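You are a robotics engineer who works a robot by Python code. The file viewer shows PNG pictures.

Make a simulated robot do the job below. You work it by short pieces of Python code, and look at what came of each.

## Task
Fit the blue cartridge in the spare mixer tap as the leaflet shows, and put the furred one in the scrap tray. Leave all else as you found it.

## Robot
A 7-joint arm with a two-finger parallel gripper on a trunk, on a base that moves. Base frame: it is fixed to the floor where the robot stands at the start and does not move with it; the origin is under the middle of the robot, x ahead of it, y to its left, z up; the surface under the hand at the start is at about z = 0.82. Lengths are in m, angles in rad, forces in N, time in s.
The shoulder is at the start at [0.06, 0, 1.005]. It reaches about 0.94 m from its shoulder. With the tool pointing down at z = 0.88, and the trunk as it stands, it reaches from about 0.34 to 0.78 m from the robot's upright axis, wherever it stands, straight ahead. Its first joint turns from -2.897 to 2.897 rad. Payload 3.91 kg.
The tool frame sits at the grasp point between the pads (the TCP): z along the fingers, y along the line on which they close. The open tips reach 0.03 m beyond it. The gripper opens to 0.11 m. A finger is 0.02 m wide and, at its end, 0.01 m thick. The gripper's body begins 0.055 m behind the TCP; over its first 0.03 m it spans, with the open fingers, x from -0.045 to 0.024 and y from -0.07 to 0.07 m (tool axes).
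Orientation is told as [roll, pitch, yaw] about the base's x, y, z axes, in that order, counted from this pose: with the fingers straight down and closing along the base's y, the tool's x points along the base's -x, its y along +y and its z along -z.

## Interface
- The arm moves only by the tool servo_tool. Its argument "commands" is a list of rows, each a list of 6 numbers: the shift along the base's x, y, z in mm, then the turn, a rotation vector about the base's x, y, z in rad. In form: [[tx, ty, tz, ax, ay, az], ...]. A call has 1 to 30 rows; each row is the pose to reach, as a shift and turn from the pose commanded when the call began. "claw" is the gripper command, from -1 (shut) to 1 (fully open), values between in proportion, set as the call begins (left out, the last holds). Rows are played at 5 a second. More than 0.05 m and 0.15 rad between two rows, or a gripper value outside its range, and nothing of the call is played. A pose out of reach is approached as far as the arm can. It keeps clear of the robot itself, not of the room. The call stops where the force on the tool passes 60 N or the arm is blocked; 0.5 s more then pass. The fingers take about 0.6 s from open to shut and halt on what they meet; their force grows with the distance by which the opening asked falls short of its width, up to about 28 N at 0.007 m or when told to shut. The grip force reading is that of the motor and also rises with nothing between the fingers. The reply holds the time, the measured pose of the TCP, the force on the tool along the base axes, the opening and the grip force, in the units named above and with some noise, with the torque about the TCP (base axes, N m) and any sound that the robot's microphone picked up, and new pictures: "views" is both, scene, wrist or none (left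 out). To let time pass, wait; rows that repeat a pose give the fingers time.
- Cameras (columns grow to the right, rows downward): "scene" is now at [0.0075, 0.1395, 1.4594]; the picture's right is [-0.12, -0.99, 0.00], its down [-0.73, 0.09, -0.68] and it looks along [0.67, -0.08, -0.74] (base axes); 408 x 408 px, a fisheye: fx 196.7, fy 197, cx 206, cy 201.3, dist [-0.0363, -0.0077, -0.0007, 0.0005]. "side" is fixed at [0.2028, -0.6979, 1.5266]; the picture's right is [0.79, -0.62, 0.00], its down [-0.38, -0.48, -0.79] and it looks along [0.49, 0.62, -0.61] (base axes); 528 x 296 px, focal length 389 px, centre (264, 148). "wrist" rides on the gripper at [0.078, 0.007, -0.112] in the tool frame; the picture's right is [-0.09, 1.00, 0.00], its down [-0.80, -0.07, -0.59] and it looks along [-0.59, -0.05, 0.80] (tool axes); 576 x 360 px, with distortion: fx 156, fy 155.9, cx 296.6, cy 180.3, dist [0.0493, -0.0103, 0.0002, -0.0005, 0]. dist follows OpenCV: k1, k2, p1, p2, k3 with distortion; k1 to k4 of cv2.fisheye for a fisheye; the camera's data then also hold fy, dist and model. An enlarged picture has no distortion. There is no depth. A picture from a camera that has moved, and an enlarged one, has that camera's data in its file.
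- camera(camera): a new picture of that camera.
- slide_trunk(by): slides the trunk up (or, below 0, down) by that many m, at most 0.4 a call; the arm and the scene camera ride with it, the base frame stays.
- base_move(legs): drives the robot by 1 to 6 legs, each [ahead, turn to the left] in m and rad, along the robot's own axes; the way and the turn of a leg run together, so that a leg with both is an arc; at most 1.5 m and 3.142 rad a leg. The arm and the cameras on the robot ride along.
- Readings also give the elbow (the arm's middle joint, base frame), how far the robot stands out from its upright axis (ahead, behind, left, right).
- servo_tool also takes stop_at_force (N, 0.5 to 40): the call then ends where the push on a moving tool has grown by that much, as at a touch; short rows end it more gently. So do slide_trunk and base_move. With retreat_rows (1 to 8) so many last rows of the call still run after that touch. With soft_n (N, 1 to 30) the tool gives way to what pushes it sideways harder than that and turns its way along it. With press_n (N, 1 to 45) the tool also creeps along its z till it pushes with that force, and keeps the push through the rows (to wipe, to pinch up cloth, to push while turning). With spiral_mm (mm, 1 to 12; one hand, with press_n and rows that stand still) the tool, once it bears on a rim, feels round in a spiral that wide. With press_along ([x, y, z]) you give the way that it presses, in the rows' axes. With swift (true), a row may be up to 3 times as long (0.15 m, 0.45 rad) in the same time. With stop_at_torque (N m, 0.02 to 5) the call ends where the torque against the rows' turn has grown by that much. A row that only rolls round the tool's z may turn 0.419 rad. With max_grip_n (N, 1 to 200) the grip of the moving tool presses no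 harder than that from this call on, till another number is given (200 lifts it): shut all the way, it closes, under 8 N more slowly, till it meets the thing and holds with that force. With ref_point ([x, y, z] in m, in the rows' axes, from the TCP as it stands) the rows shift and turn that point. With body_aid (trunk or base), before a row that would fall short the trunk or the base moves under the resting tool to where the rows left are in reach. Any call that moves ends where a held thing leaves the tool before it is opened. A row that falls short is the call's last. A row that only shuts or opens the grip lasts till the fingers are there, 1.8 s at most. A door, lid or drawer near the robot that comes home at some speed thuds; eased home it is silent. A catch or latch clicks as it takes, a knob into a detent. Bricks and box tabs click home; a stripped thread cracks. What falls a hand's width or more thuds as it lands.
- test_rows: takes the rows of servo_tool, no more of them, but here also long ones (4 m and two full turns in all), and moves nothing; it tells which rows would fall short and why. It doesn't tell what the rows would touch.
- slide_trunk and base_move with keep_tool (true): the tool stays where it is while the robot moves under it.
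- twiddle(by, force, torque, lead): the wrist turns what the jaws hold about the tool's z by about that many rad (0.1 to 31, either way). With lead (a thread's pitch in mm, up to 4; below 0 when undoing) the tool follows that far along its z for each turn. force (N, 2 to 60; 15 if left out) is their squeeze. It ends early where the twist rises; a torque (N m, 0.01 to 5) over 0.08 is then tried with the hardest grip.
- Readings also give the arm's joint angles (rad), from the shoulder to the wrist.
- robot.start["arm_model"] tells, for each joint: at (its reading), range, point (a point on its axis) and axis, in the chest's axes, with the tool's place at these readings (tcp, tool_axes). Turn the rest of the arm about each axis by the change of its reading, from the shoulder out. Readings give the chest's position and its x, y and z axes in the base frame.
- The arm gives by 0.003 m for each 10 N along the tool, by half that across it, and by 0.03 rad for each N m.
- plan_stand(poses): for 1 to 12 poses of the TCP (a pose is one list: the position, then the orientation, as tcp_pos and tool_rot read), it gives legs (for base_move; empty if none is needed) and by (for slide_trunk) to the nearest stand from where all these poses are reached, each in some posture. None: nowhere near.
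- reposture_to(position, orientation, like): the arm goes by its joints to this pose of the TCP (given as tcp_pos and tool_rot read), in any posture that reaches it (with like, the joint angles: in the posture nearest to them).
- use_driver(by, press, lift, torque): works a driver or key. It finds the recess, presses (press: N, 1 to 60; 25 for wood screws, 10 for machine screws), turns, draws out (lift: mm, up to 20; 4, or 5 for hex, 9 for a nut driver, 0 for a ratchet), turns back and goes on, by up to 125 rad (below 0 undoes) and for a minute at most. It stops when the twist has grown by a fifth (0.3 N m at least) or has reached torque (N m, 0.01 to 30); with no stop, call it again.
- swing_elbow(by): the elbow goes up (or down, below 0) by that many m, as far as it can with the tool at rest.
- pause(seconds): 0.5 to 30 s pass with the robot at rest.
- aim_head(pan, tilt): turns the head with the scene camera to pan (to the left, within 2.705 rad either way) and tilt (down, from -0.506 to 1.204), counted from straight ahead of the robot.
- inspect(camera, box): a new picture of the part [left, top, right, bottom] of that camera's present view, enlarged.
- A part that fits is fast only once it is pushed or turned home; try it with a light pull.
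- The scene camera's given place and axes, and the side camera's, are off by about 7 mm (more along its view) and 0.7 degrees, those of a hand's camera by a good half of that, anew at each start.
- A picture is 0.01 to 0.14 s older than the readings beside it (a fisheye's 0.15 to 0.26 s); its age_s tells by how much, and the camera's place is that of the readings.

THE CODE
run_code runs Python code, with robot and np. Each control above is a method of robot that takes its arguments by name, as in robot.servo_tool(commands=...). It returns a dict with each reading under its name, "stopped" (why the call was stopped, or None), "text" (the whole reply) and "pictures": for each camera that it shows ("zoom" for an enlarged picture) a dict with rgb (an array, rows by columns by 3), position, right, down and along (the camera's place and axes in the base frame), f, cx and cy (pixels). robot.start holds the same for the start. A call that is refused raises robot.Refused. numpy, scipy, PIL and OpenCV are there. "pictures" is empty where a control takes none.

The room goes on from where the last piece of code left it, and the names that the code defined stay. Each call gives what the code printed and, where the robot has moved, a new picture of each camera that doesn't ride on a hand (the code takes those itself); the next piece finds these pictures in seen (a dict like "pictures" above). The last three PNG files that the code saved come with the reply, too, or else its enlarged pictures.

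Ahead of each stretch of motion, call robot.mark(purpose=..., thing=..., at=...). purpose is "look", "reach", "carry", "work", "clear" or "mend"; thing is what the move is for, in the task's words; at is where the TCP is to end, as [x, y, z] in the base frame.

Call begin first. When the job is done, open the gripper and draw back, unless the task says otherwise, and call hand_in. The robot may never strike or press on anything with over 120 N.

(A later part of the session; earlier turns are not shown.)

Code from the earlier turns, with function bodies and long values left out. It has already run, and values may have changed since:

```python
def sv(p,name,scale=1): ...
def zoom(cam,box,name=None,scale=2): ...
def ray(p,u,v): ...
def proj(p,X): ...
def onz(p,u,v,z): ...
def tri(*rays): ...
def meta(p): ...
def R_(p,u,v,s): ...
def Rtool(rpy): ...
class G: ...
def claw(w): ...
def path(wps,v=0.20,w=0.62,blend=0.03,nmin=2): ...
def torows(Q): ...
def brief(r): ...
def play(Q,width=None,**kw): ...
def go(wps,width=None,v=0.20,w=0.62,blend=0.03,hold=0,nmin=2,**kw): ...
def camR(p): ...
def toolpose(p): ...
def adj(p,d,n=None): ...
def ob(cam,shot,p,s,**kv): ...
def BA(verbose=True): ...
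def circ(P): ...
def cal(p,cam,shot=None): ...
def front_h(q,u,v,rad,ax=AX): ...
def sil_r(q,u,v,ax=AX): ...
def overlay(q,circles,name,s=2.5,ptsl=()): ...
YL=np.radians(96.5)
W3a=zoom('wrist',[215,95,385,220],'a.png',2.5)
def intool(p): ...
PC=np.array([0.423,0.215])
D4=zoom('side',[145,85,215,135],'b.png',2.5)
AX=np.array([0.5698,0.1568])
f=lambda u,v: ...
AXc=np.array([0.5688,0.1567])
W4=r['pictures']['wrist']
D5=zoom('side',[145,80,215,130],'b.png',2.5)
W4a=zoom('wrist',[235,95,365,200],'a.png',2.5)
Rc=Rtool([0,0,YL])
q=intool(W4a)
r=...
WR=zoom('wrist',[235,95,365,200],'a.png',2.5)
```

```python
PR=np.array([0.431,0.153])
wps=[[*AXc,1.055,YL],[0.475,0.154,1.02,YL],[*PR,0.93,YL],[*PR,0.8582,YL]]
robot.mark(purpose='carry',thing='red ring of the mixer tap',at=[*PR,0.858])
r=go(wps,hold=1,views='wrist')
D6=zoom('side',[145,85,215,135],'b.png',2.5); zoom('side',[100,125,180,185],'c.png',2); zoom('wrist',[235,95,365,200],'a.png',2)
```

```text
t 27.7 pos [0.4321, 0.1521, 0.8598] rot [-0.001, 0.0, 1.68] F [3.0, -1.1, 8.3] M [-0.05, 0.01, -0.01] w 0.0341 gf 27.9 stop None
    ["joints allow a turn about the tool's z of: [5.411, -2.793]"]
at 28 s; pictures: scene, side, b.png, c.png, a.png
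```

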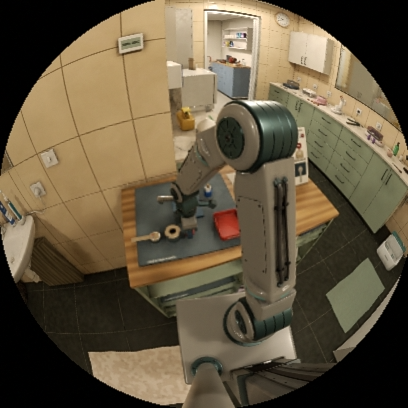

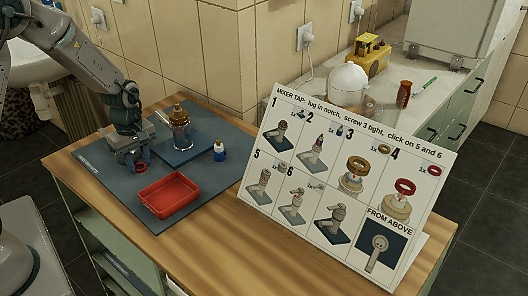

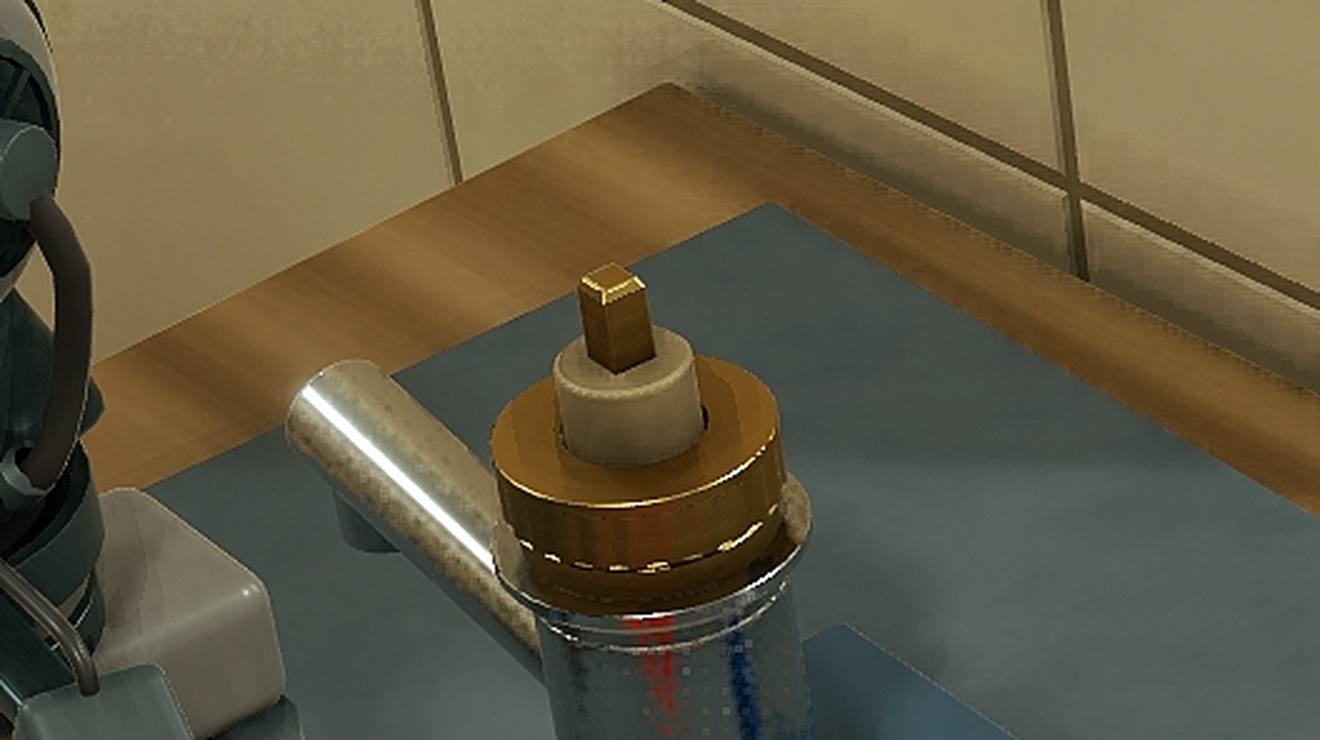

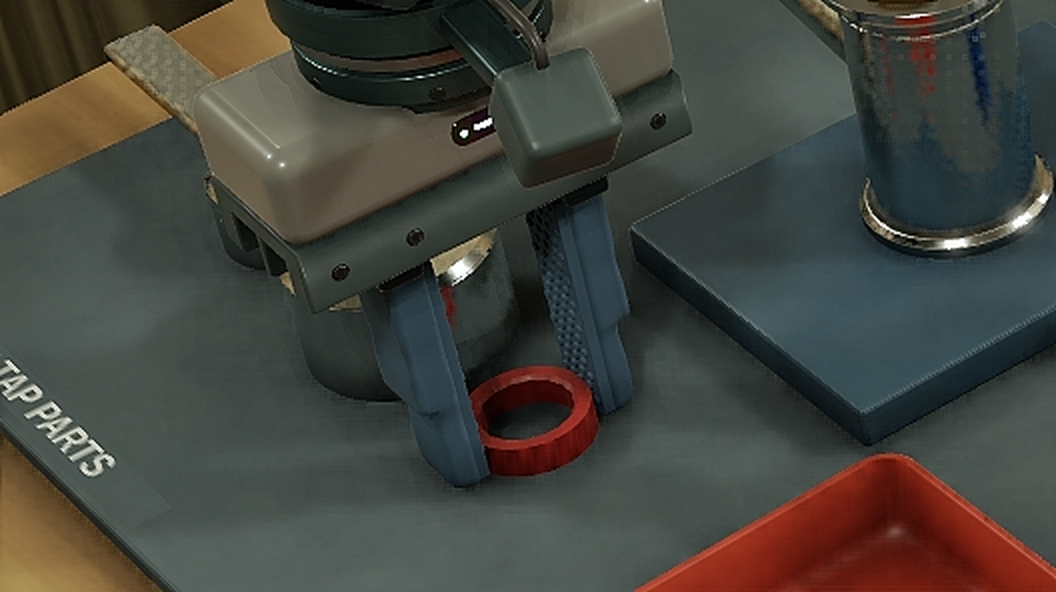

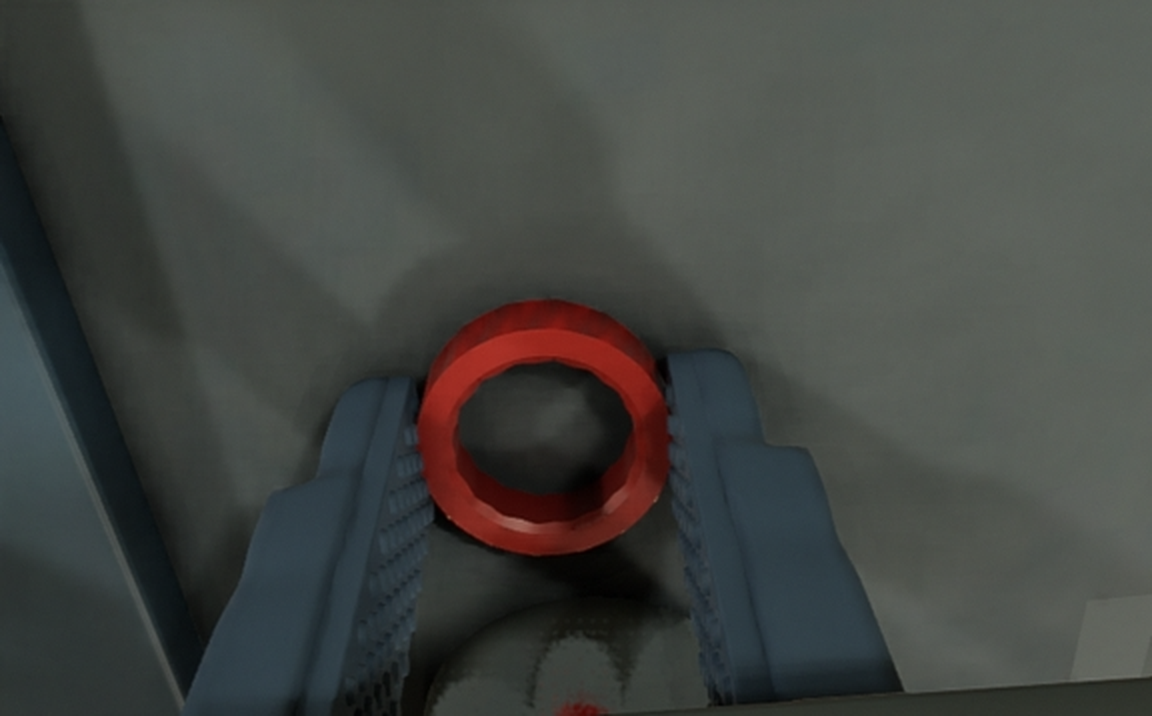

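```python
robot.mark(purpose='clear',thing='red ring of the mixer tap',at=[*PR,0.86])
r=play([[*PR,0.860,YL],[*PR,0.8605,YL]],width=0.068)
YN=0.1
robot.mark(purpose='reach',thing='brass nut of the mixer tap',at=[*AXc,0.9655])
r=go([[*PR,0.925,YL],[0.475,0.154,1.03,1.15],[*AXc,1.05,0.45],[*AXc,0.9655,YN]],w=0.7,views='wrist')
print(r['joint angles'])
W5=r['pictures']['wrist']
D7=zoom('side',[145,80,215,130],'b.png',2.5); W5a=zoom('wrist',[235,95,365,200],'a.png',2.5)
print(toolpose(W5)[0])
```

```text
t 28.5 pos [0.4315, 0.1528, 0.8587] rot [-0.001, 0.0, 1.68] F [-0.3, -0.3, 0.7] M [-0.02, 0.0, 0.0] w 0.0682 gf 0.0 stop stopped in row 2: the force on the tool passed its limit at 77 N (the readings are from after the stop); the commanded pose is now the measured one
    ["joints allow a turn about the tool's z of: [5.236, -2.793]", 'stops so far: 1, the hardest at 77 N', 'stopped in row 2: the force on the tool passed its limit at 77 N (the readings are from after the stop); the commanded pose is now the measured one']
t 32.1 pos [0.5673, 0.1565, 0.9637] rot [0.003, 0.002, 0.103] F [-0.6, 0.6, 0.5] M [0.0, -0.01, -0.02] w 0.0659 gf 0.1 stop None
    ["joints allow a turn about the tool's z of: [3.665, -4.014]", 'stops so far: 1, the hardest at 77 N']
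[-0.276, 0.494, 0.028, 1.634, -0.012, 1.016, 0.206]
[0.5683 0.1569 0.9644]
at 32 s; hardest force stop 77 N; pictures: scene, side, b.png, a.png
```

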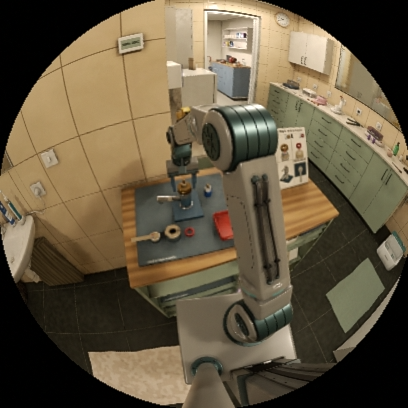

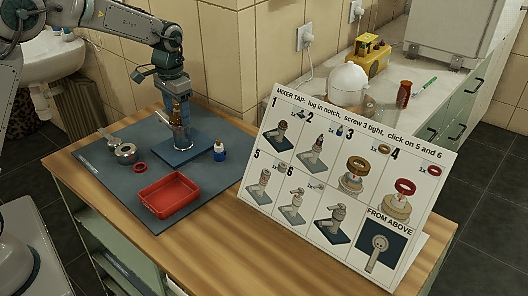

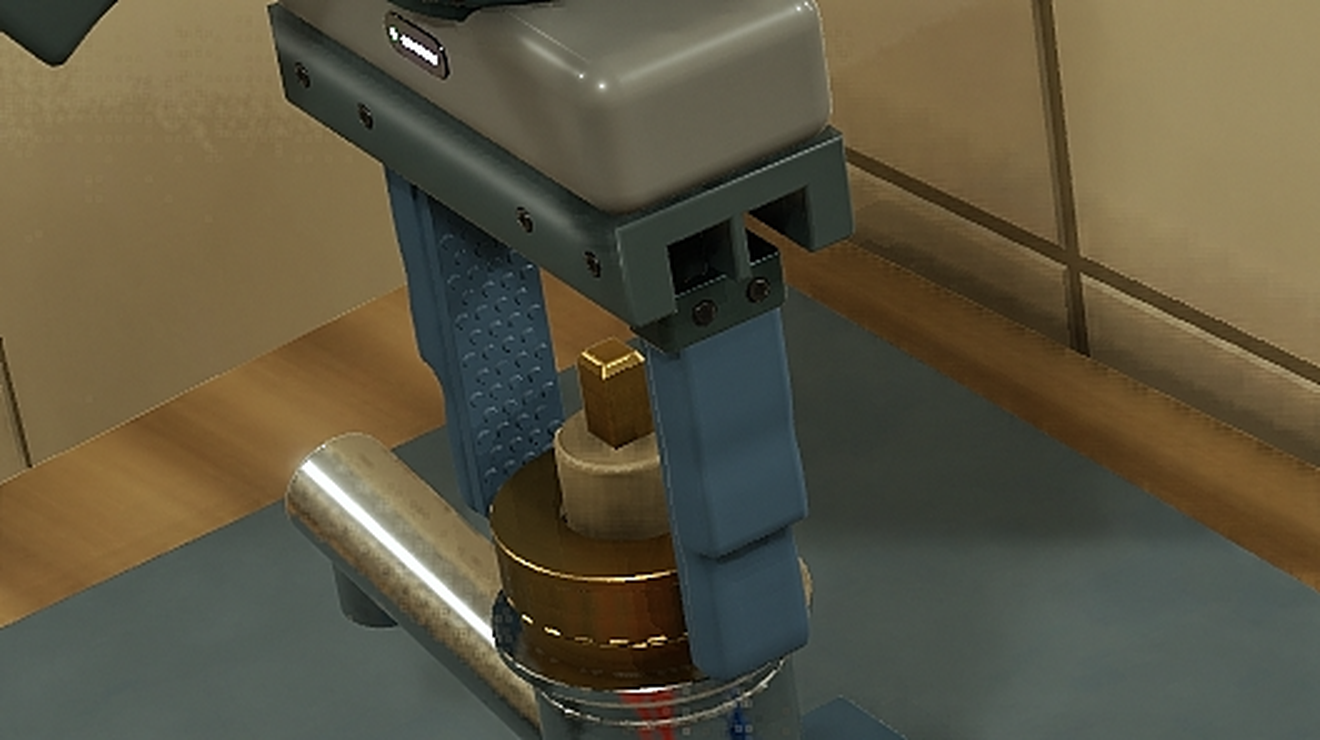

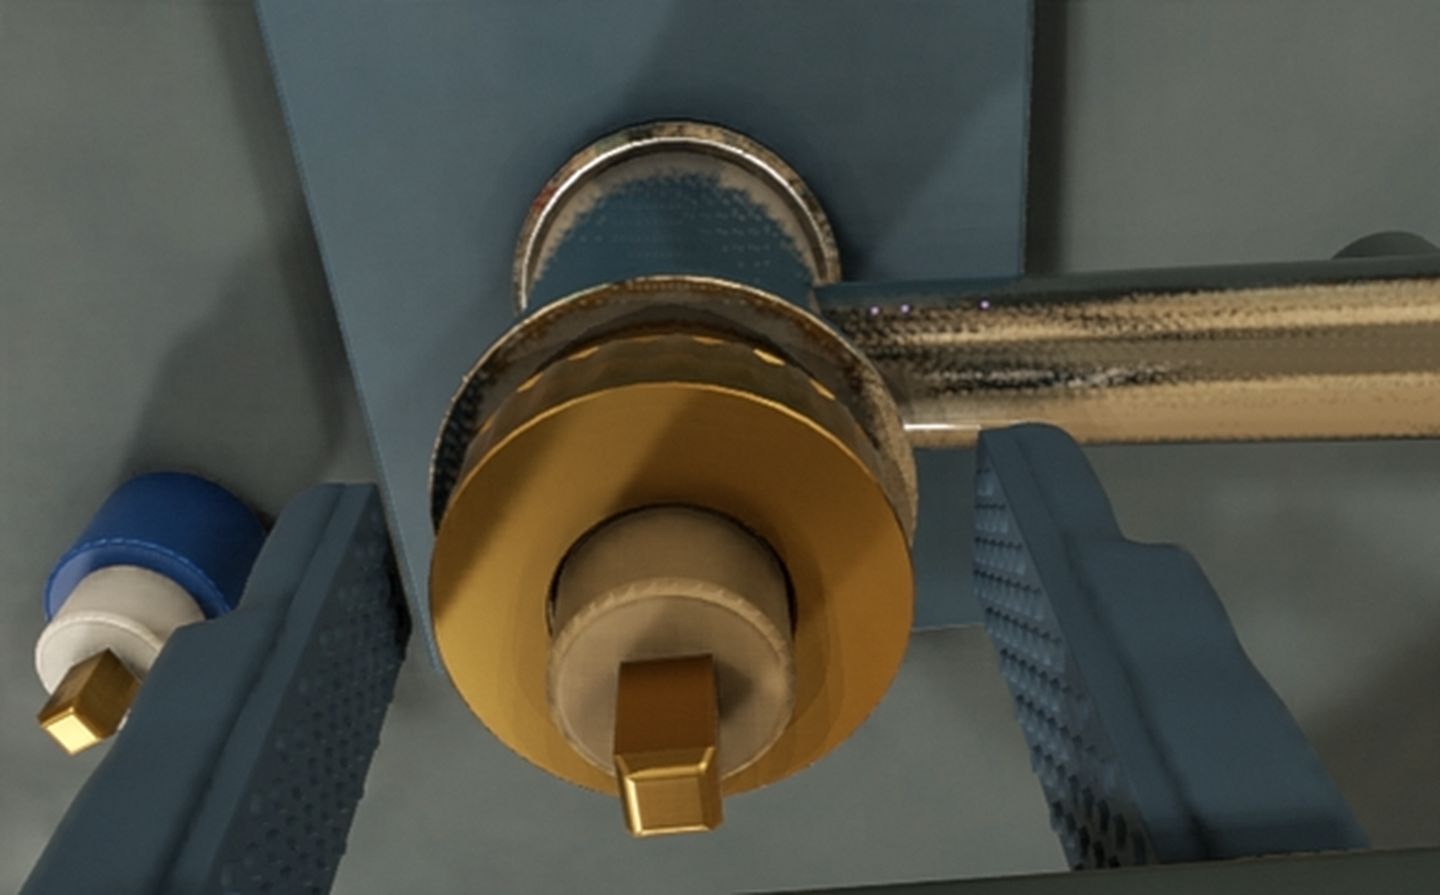

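```python
q=intool(W5a)
for z in(.9475,.9485,.9495): print('nut',z,circ([onz(q,*f(u,v),z) for u,v in[(675,382),(432,585),(913,580),(500,435),(843,428),(490,728),(855,722),(580,784),(770,782)]]))
qs=cal(D7,'side')
D8=zoom('side',[95,120,165,185],'a.png',2.5); S8=zoom('scene',[135,205,205,260],'b.png',2.5)
W5b=zoom('wrist',[150,0,450,170],'c.png',2.5)
```

```text
nut 0.9475 (array([0.5719, 0.1557]), np.float64(0.026629359638628978), np.float64(0.00043379452553260787))
nut 0.9485 (array([0.5713, 0.1557]), np.float64(0.026419198986705073), np.float64(0.00043037099070032957))
nut 0.9495 (array([0.5707, 0.1557]), np.float64(0.02620903833479271), np.float64(0.00042694745586807647))
at 32 s; pictures: a.png, b.png, c.png
```

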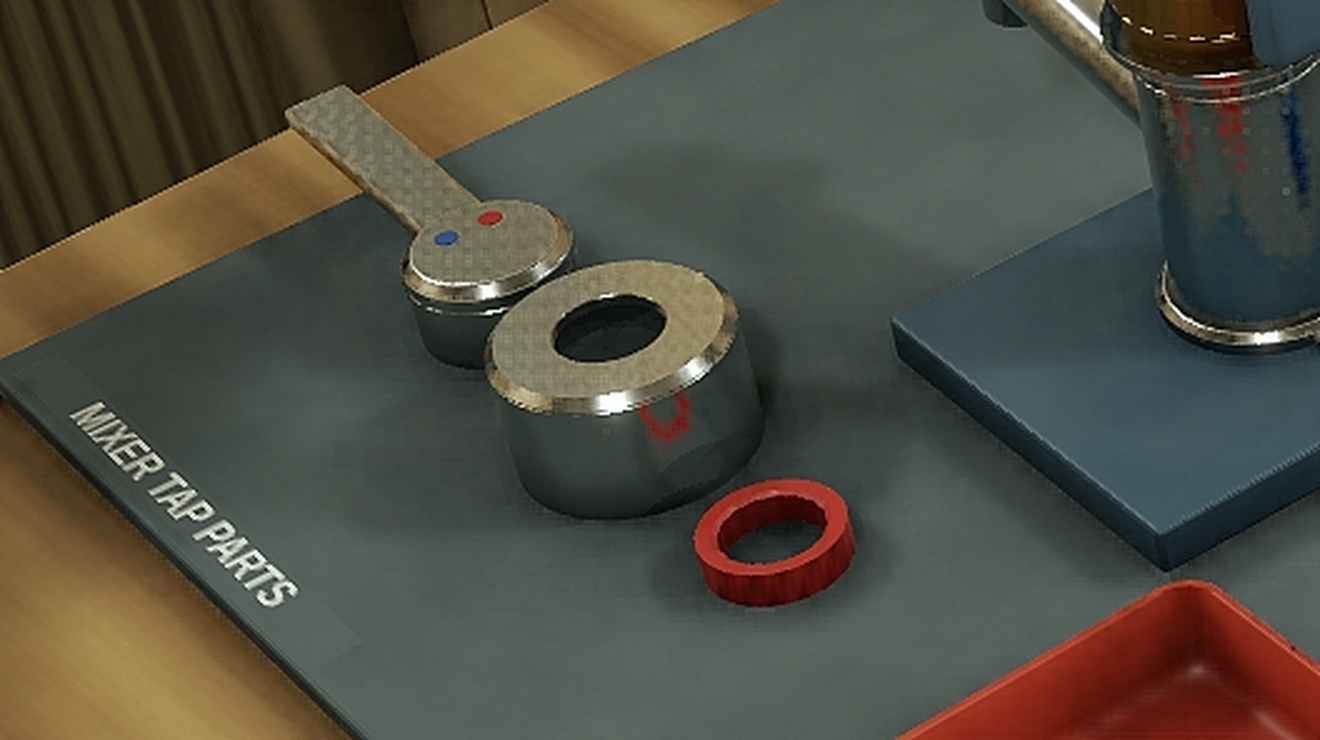

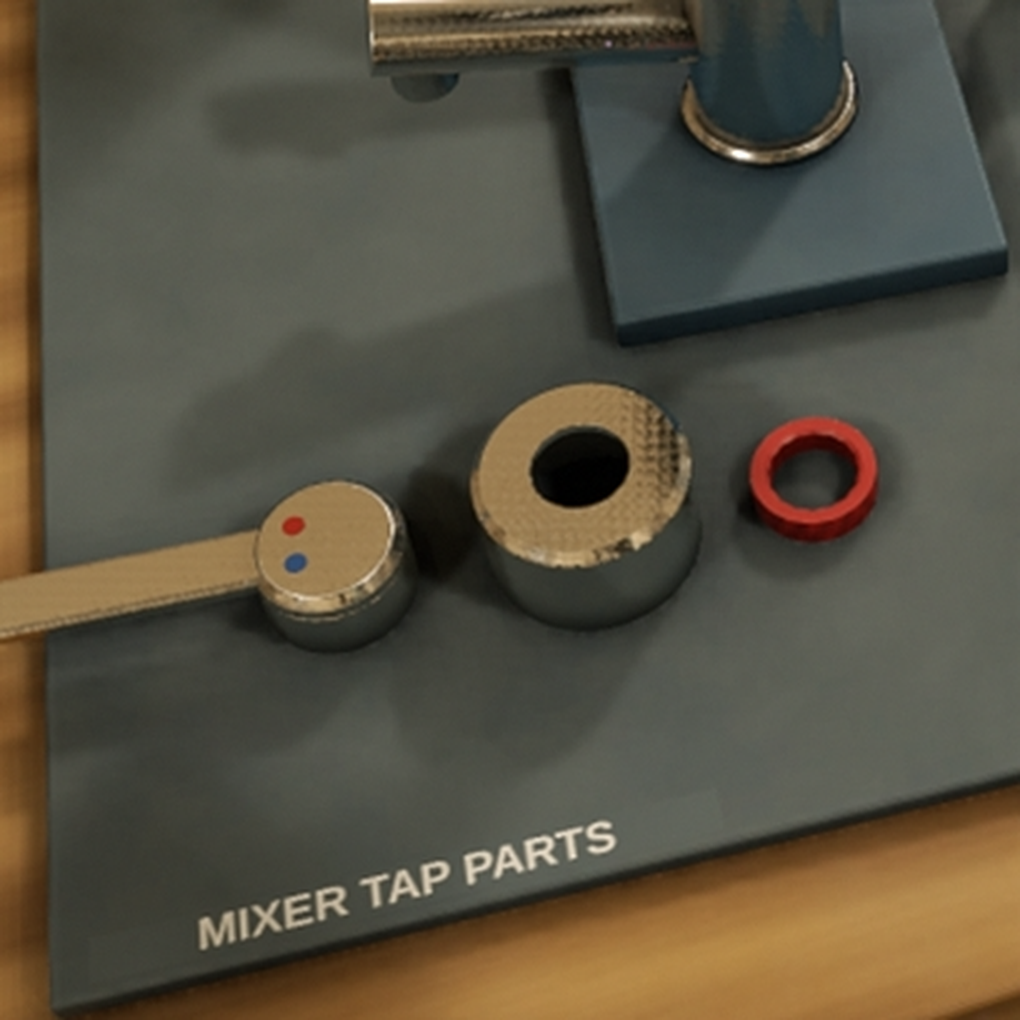

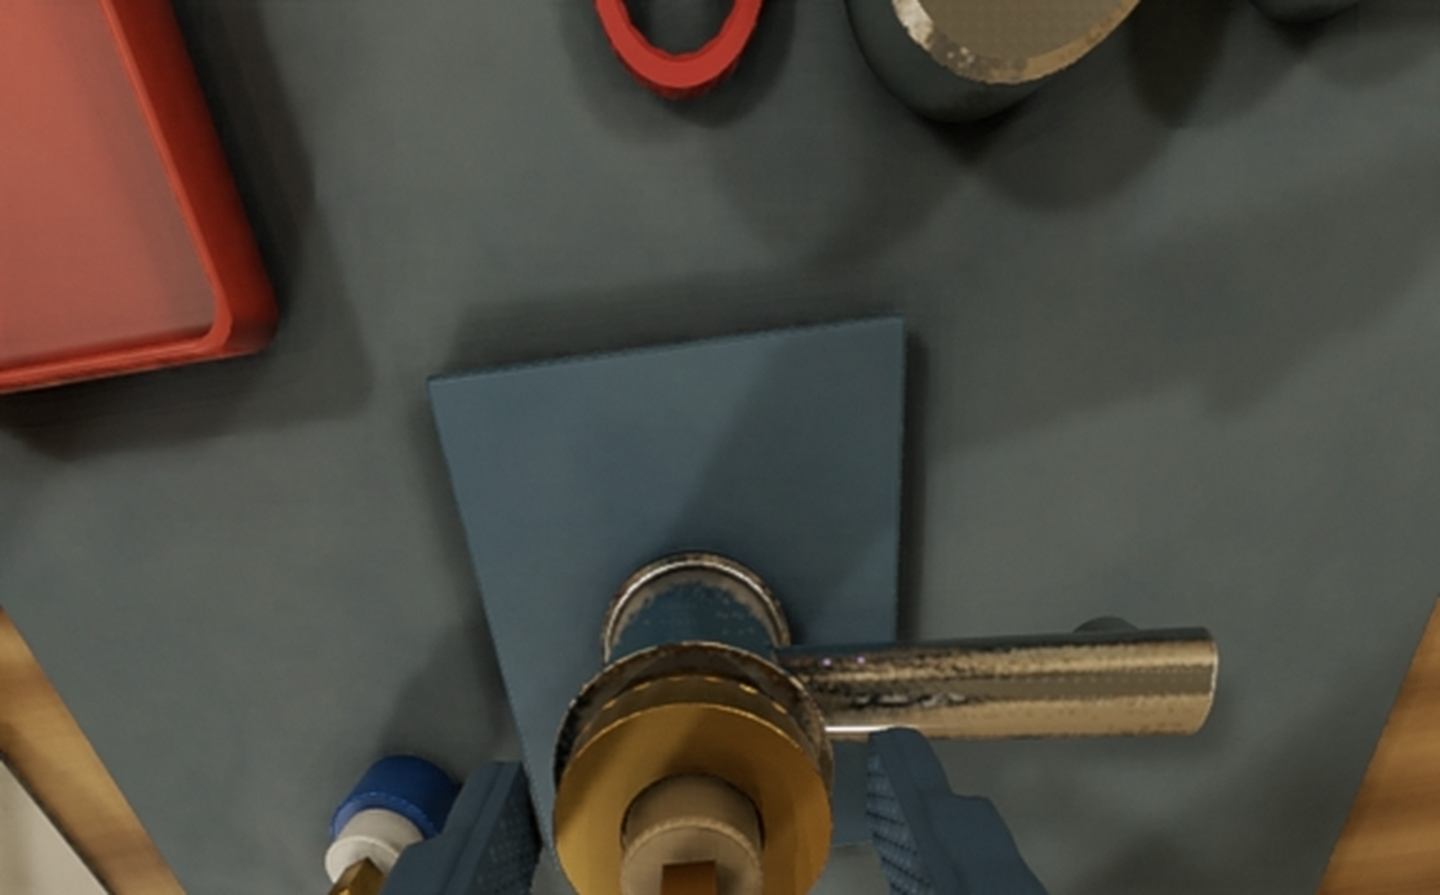

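```python
ob('wrist',5,W5b,2.5,plate_near_right=(430,380),plate_near_left=(902,318))
ob('wrist',5,W5a,2.5,stem_top=(72,732),old_top=(670,803))
ob('wrist',4,W4a,2.5,old_top=(682,675),plate_far_left=None or (352,561)) if False else ob('wrist',4,W4a,2.5,old_top=(682,675))
ob('wrist',3,W3a,2.5,old_top=(702,653))
ob('wrist',6,WR,2.5,old_top=(685,617),plate_far_left=(369,538),plate_near_left=(1064,472))
ob('side',None,D4,2.5,old_top=(612,277),mat_fl=(772,202),plate_far_left=(846,624))
s=BA()
q=intool(W5a)
print('nut',circ([onz(q,*f(u,v),.949) for u,v in[(675,382),(432,585),(913,580),(500,435),(843,428),(490,728),(855,722),(580,784),(770,782)]]))
t,Rt=toolpose(adj(W5,np.zeros(6),G.N[5])); print('tool',t,G.pos,'stem - tool',G.X['old_top']-t)
```

```text
cost 30.506427547588864 216 max 3.12120922837916
{'scene': array([-0.0024, -0.0021, -0.0026,  0.0045, -0.0013,  0.0013]), 'side': array([-0.0025,  0.0025,  0.0037, -0.0003, -0.0029,  0.0068]), 'wrist': array([ 0.001 ,  0.002 ,  0.0049,  0.0056, -0.0016,  0.0043])} [-0.0005  0.0008 -0.0001] {0: array([ 0.0001, -0.0003, -0.    , -0.0022, -0.0004, -0.0005]), 1: array([-0.0003, -0.0003, -0.0006, -0.0002, -0.0002,  0.0004]), 2: array([-0.    ,  0.0001,  0.0008,  0.0007, -0.0005, -0.0001]), 3: array([ 0.0006,  0.0002,  0.0002,  0.0002, -0.0003, -0.0002]), 4: array([ 0.0001, -0.    , -0.    , -0.    , -0.0001, -0.    ]), 5: array([-0.0007,  0.    , -0.    ,  0.0013,  0.0015,  0.0006]), 6: array([ 0.0002,  0.0001, -0.0001, -0.001 ,  0.0007, -0.0004])}
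blue [0.5625 0.1638 0.9892]
leaf_bl [ 0.5793 -0.0972  0.8249]
leaf_tl [ 0.7269 -0.0659  1.0839]
mat_fl [0.7218 0.4079 0.825 ]
mat_nl [0.3054 0.35   0.825 ]
mat_nr [ 0.3642 -0.0841  0.825 ]
old_top [0.5696 0.1561 0.9808]
plate_far_left [0.6375 0.2239 0.839 ]
plate_far_right [0.6498 0.1066 0.8391]
plate_near_left [0.4891 0.2066 0.8391]
plate_near_right [0.5029 0.089  0.839 ]
red [0.5745 0.1652 0.9893]
stem_top [0.628  0.0556 0.8913]
nut (array([0.571 , 0.1557]), np.float64(0.026369949447371838), np.float64(0.00042150665397699196))
tool [0.5674 0.1571 0.9642] [0.5688 0.1567 0.9655] stem - tool [ 0.0023 -0.001   0.0166]
at 32 s; pictures: none, as the robot has not moved
```

```python
G.pos=np.array([0.5674,0.1571,0.9642]); AX=np.array([0.5696,0.1561]); ZN=0.9642
r=play([[*AX,ZN,YN]],width=0.060)
r=play([[*AX,ZN,YN]]*3,width=0.0)
robot.mark(purpose='work',thing='brass nut of the mixer tap',at=[*AX,ZN])
r=play([[*AX,ZN+0.0001*i,YN+a] for i,a in enumerate([0.03,0.08,0.15,0.25,0.37,0.5])],stop_at_torque=1.3,views='wrist')
D9=zoom('side',[130,80,240,170],'b.png',2.5); W6a=zoom('wrist',[235,95,365,200],'a.png',2)
```

```text
t 32.7 pos [0.57, 0.1561, 0.9649] rot [0.005, 0.001, 0.101] F [-1.0, -0.2, 1.0] M [0.0, 0.03, 0.01] w 0.06 gf 0.0 stop None
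    ["joints allow a turn about the tool's z of: [3.665, -4.014]", 'stops so far: 1, the hardest at 77 N']
t 33.7 pos [0.5699, 0.1558, 0.9653] rot [0.003, 0.003, 0.101] F [0.0, 0.2, 0.2] M [0.17, 0.06, 0.12] w 0.0504 gf 28.1 stop None
    ['mean force: [-0.32, -0.72, 0.14]', "joints allow a turn about the tool's z of: [3.665, -4.014]", 'stops so far: 1, the hardest at 77 N']
t 35.3 pos [0.5697, 0.1563, 0.9654] rot [0.002, 0.004, 0.601] F [-3.4, -0.6, 0.5] M [-0.02, -0.07, -0.04] w 0.0504 gf 27.6 stop None
    ["joints allow a turn about the tool's z of: [4.014, -3.491]", 'stops so far: 1, the hardest at 77 N']
at 35 s; pictures: scene, side, b.png, a.png
```

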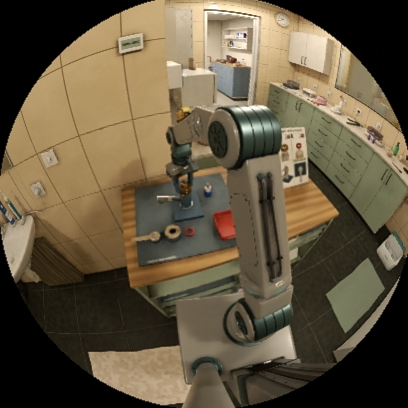

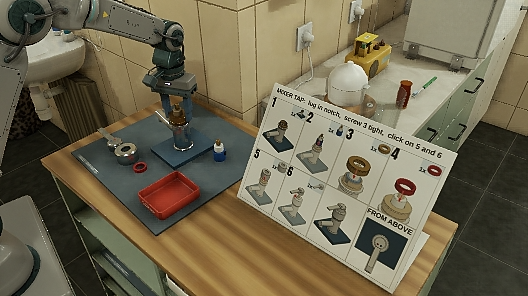

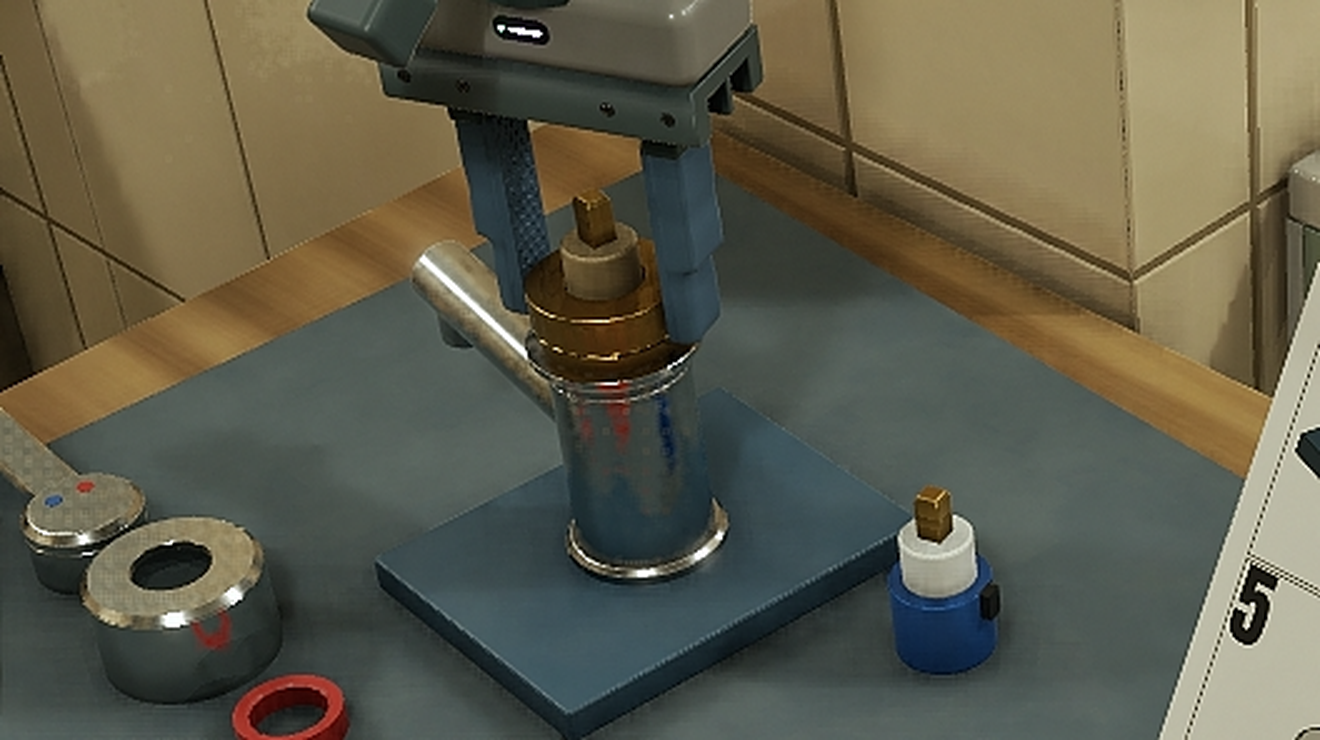

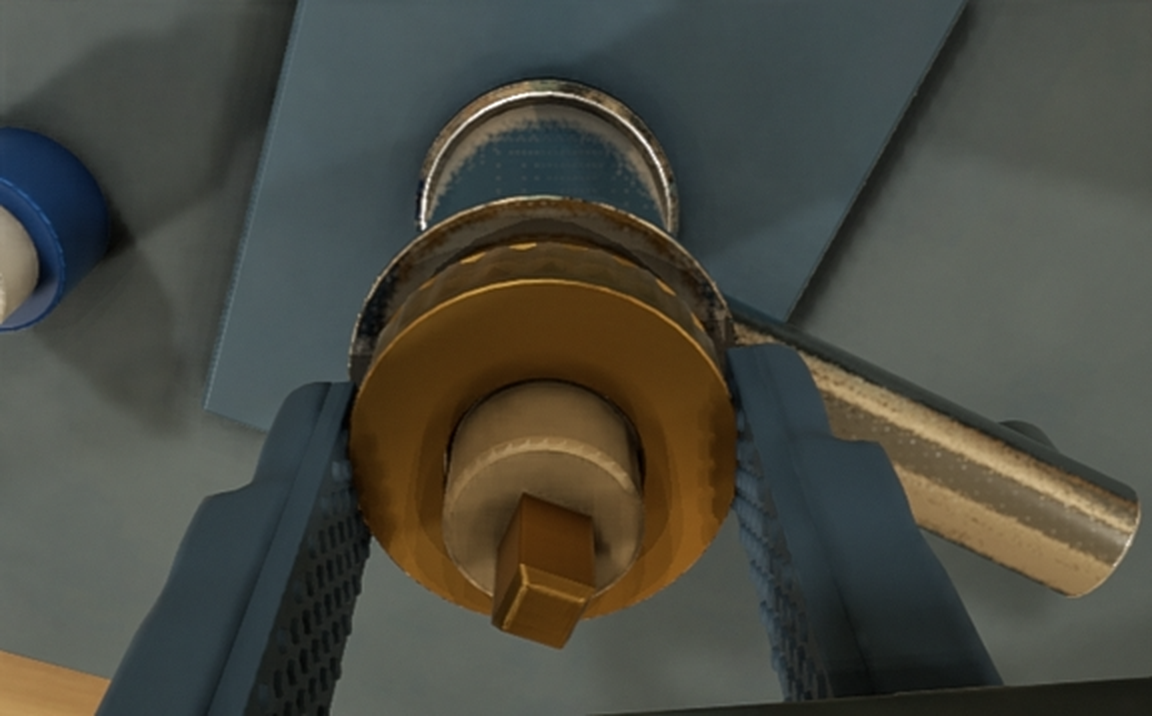

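```python
def rollrows(y1,dz,step=0.38):
    y0=G.yaw; z0=G.pos[2]; n=int(np.ceil(abs(y1-y0)/step))+1
    vel=np.ones(n); vel[0]=vel[-1]=0.5; s=np.cumsum(vel)/vel.sum()
    return [[G.pos[0],G.pos[1],z0+dz*u,y0+(y1-y0)*u] for u in s]
Q=rollrows(3.1,0.0012); Q.append(Q[-1]); Q.append(Q[-1])
print(robot.test_rows(commands=torows(np.array(Q)))['text'])
try:
    r=play(Q[:-1],views='wrist')
    print(r['joint angles'])
    D10=zoom('side',[145,85,215,135],'b.png',2.5); W7a=zoom('wrist',[235,95,365,200],'a.png',2)
except robot.Refused as e: print('refused',e)
```

```text
every row is in reach
t 37.2 pos [0.5672, 0.1554, 0.9656] rot [0.002, -0.004, 3.104] F [-5.7, 0.1, -2.4] M [0.09, -0.06, -0.07] w 0.0504 gf 28.6 stop None
    ["joints allow a turn about the tool's z of: [6.283, -1.047]", 'stops so far: 1, the hardest at 77 N']
[0.19, 0.59, 0.695, 1.625, -0.414, 1.084, -2.484]
at 37 s; pictures: scene, side, b.png, a.png
```

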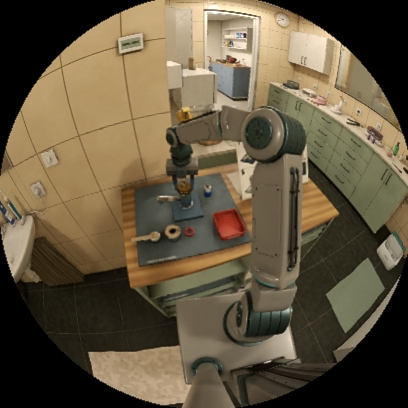

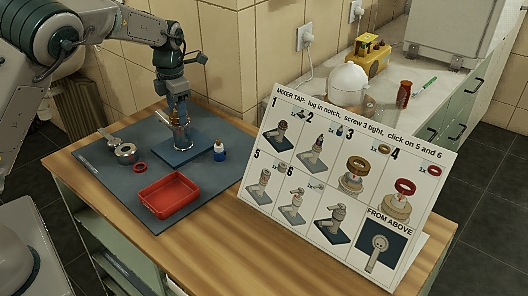

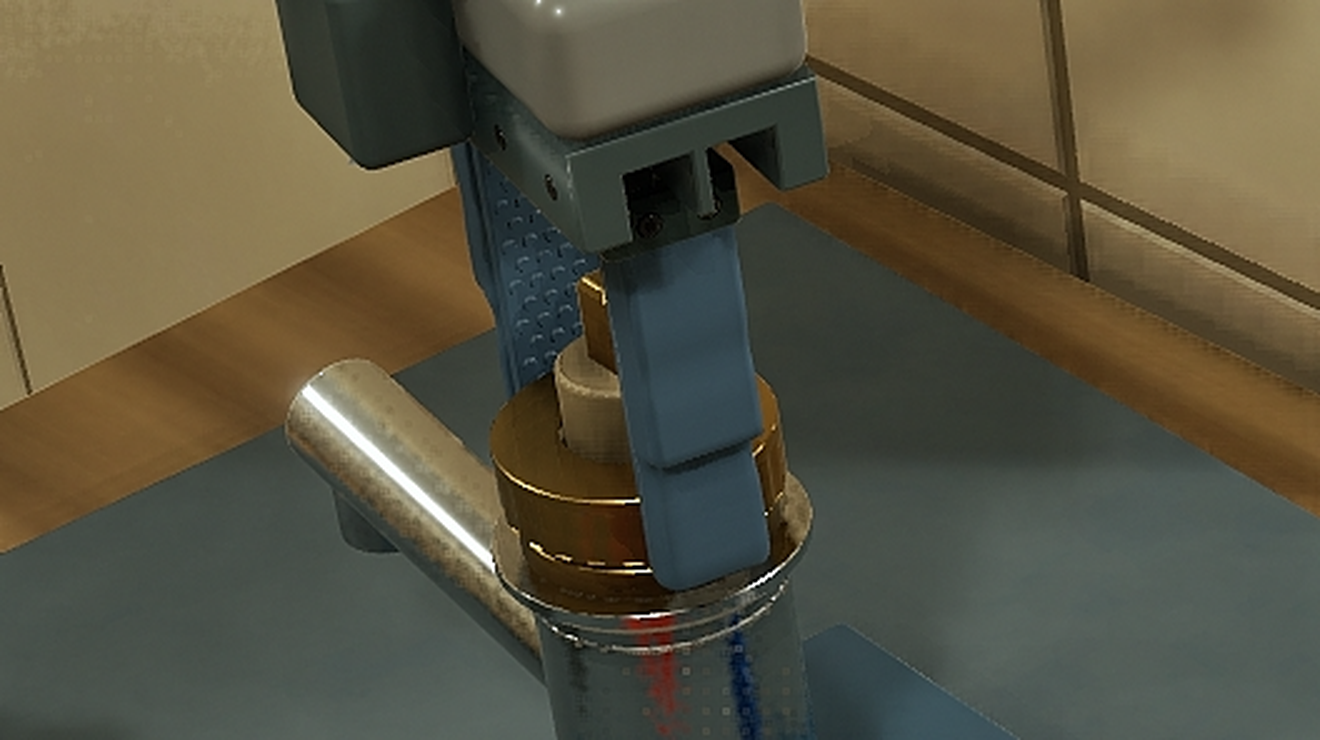

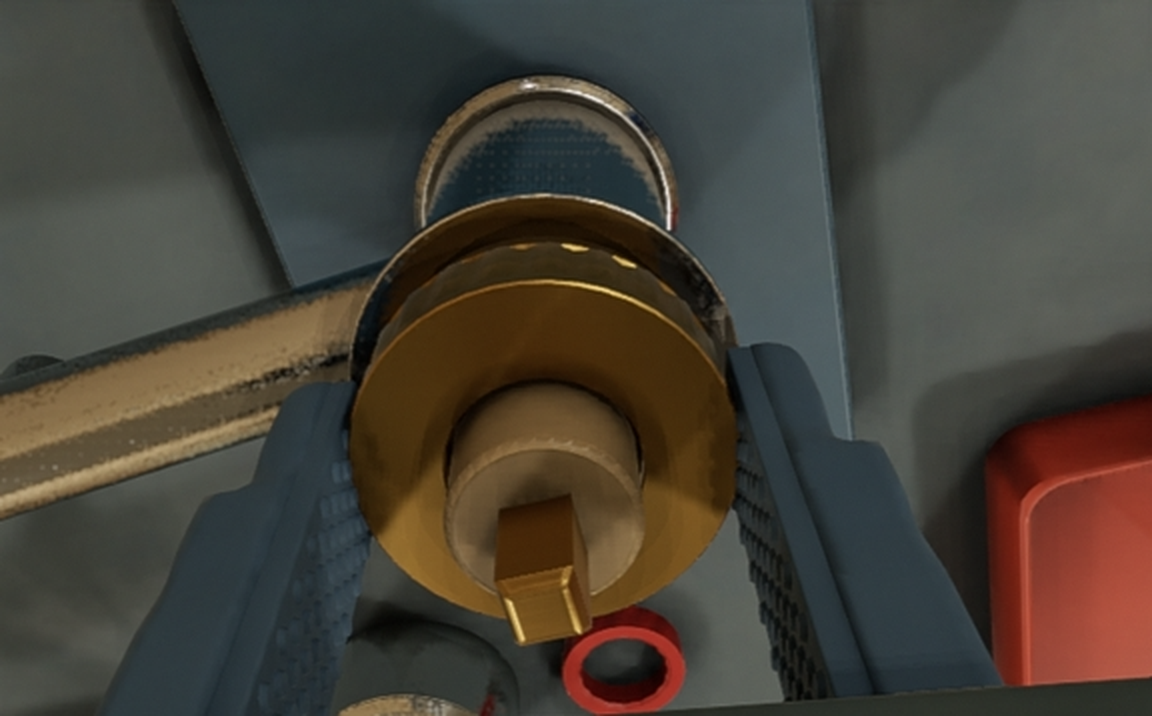

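```python
AXn=np.array([0.5691,0.1561]); G.turned=3.0
def stroke_undo(y0=-1.9,y1=2.5,pull=0.0012):
    z=ZN+G.turned*0.002/(2*np.pi)
    play([[*AXn,z,G.yaw]],width=0.061)
    r=play(rollrows(y0,0,0.41))
    if r['stopped']: return r
    r=play([[*AXn,z,G.yaw]]*2,width=0.0)
    Q=rollrows(y1,(y1-y0)*0.002/(2*np.pi)+pull,0.40); Q+= [Q[-1]]
    r=play(Q,views='wrist'); G.turned+=y1-y0; print(r['joint angles'],G.turned,G.pos)
    return r
r=stroke_undo()
D11=zoom('side',[145,85,215,135],'b.png',2.5); W8a=zoom('wrist',[235,95,365,200],'a.png',2)
```

```text
t 38.2 pos [0.5698, 0.1557, 0.966] rot [0.002, -0.003, 3.104] F [-0.4, -0.5, -0.7] M [-0.01, -0.03, -0.01] w 0.0613 gf 0.0 stop None
    ["joints allow a turn about the tool's z of: [6.283, -1.047]", 'stops so far: 1, the hardest at 77 N']
t 41.6 pos [0.5705, 0.1555, 0.9654] rot [-0.003, 0.002, -1.9] F [-0.6, -0.6, -0.5] M [-0.01, 0.0, 0.01] w 0.0613 gf 0.1 stop None
    ["joints allow a turn about the tool's z of: [1.571, -5.934]", 'stops so far: 1, the hardest at 77 N']
t 42.5 pos [0.5702, 0.155, 0.9668] rot [-0.004, -0.001, -1.902] F [-3.2, -0.4, 0.5] M [-0.11, -0.33, -0.05] w 0.0521 gf 28.3 stop None
    ['mean force: [-2.21, -0.07, 0.23]', "joints allow a turn about the tool's z of: [1.571, -5.934]", 'stops so far: 1, the hardest at 77 N']
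t 45.3 pos [0.5688, 0.156, 0.9668] rot [0.001, -0.004, 2.504] F [-1.2, -2.4, -4.7] M [-0.02, 0.12, -0.04] w 0.0521 gf 27.7 stop None
    ["joints allow a turn about the tool's z of: [5.934, -1.571]", 'stops so far: 1, the hardest at 77 N']
[0.105, 0.557, 0.564, 1.62, -0.326, 1.065, -1.951] 7.4 [0.5691 0.1561 0.9678]
at 45 s; pictures: scene, side, b.png, a.png
```

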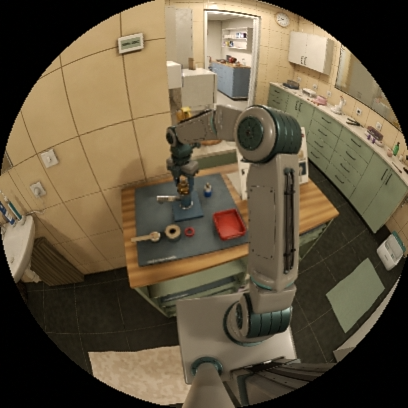

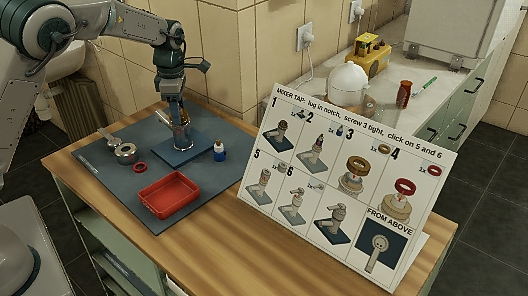

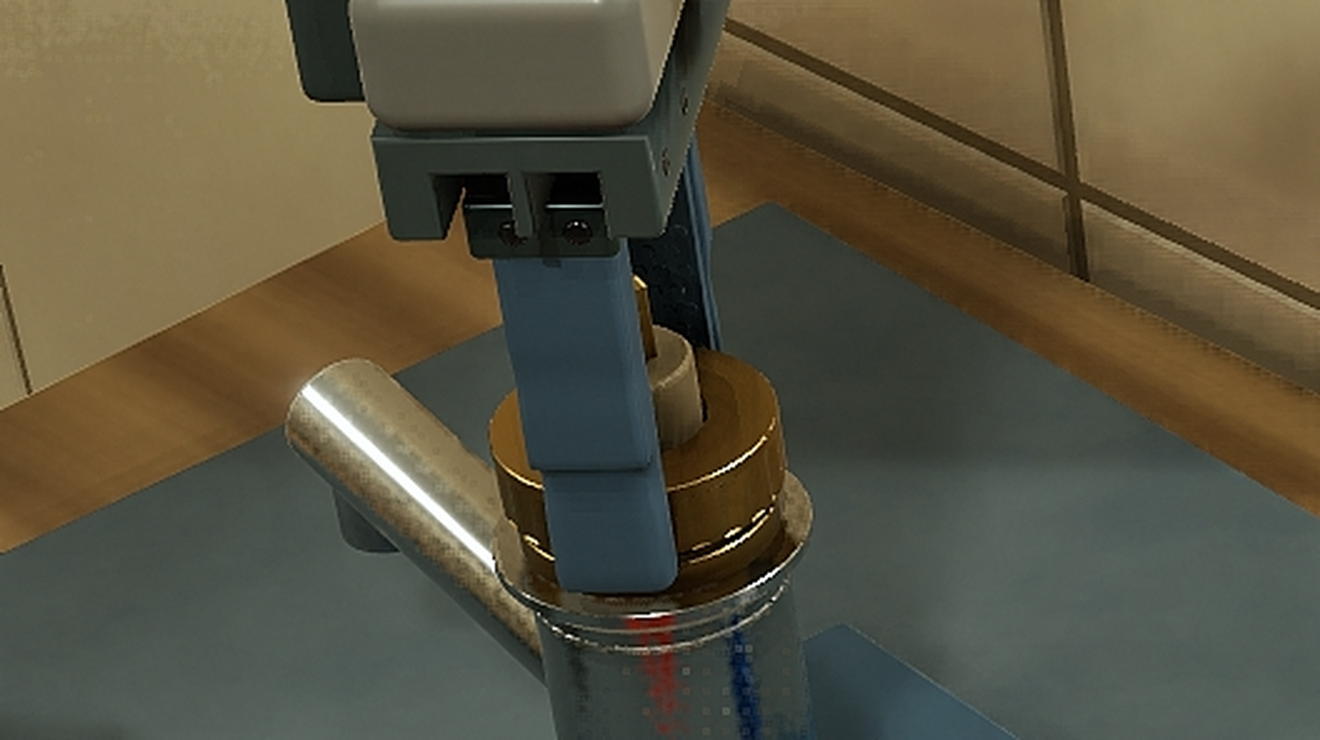

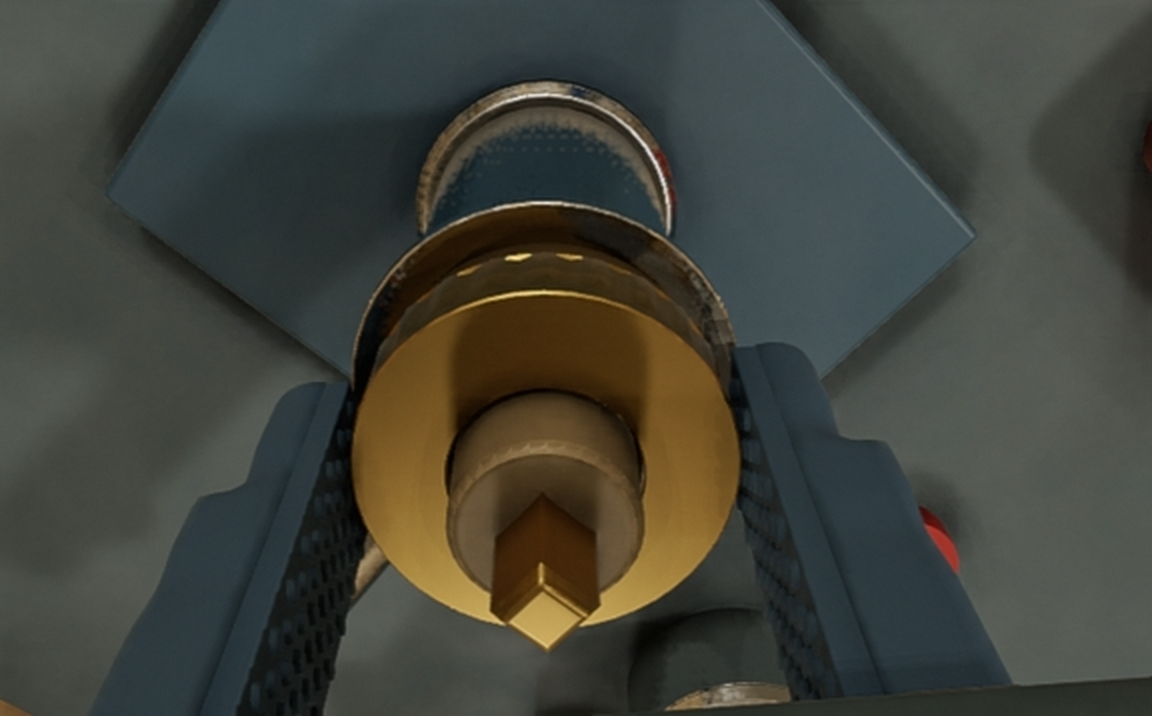

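```python
AXn=np.array([0.5690,0.1559])
r=stroke_undo(pull=0.0015)
D12=zoom('side',[145,85,215,135],'b.png',2.5); W9a=zoom('wrist',[235,95,365,200],'a.png',2)
```

```text
t 45.9 pos [0.5708, 0.1558, 0.968] rot [0.001, -0.004, 2.505] F [0.4, 0.4, -0.5] M [0.0, -0.03, 0.01] w 0.0611 gf 0.0 stop None
    ["joints allow a turn about the tool's z of: [5.934, -1.571]", 'stops so far: 1, the hardest at 77 N']
t 48.7 pos [0.5709, 0.156, 0.9677] rot [-0.002, -0.005, -1.899] F [0.5, -0.1, 0.4] M [0.0, -0.01, -0.02] w 0.0611 gf 0.0 stop None
    ["joints allow a turn about the tool's z of: [1.571, -5.934]", 'stops so far: 1, the hardest at 77 N']
t 49.4 pos [0.5704, 0.1559, 0.9676] rot [-0.002, -0.005, -1.901] F [-0.6, 0.4, 0.1] M [0.07, -0.31, 0.04] w 0.0506 gf 27.8 stop None
    ['mean force: [-0.57, 0.34, 0.29]', "joints allow a turn about the tool's z of: [1.571, -5.934]", 'stops so far: 1, the hardest at 77 N']
t 52.2 pos [0.5699, 0.1559, 0.9692] rot [-0.001, -0.002, 2.496] F [-0.3, -1.5, -3.7] M [0.03, -0.03, -0.03] w 0.0506 gf 27.7 stop None
    ["joints allow a turn about the tool's z of: [5.934, -1.571]", 'stops so far: 1, the hardest at 77 N']
[0.11, 0.552, 0.569, 1.621, -0.326, 1.063, -1.95] 11.8 [0.569  0.1559 0.9695]
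at 52 s; pictures: scene, side, b.png, a.png
```

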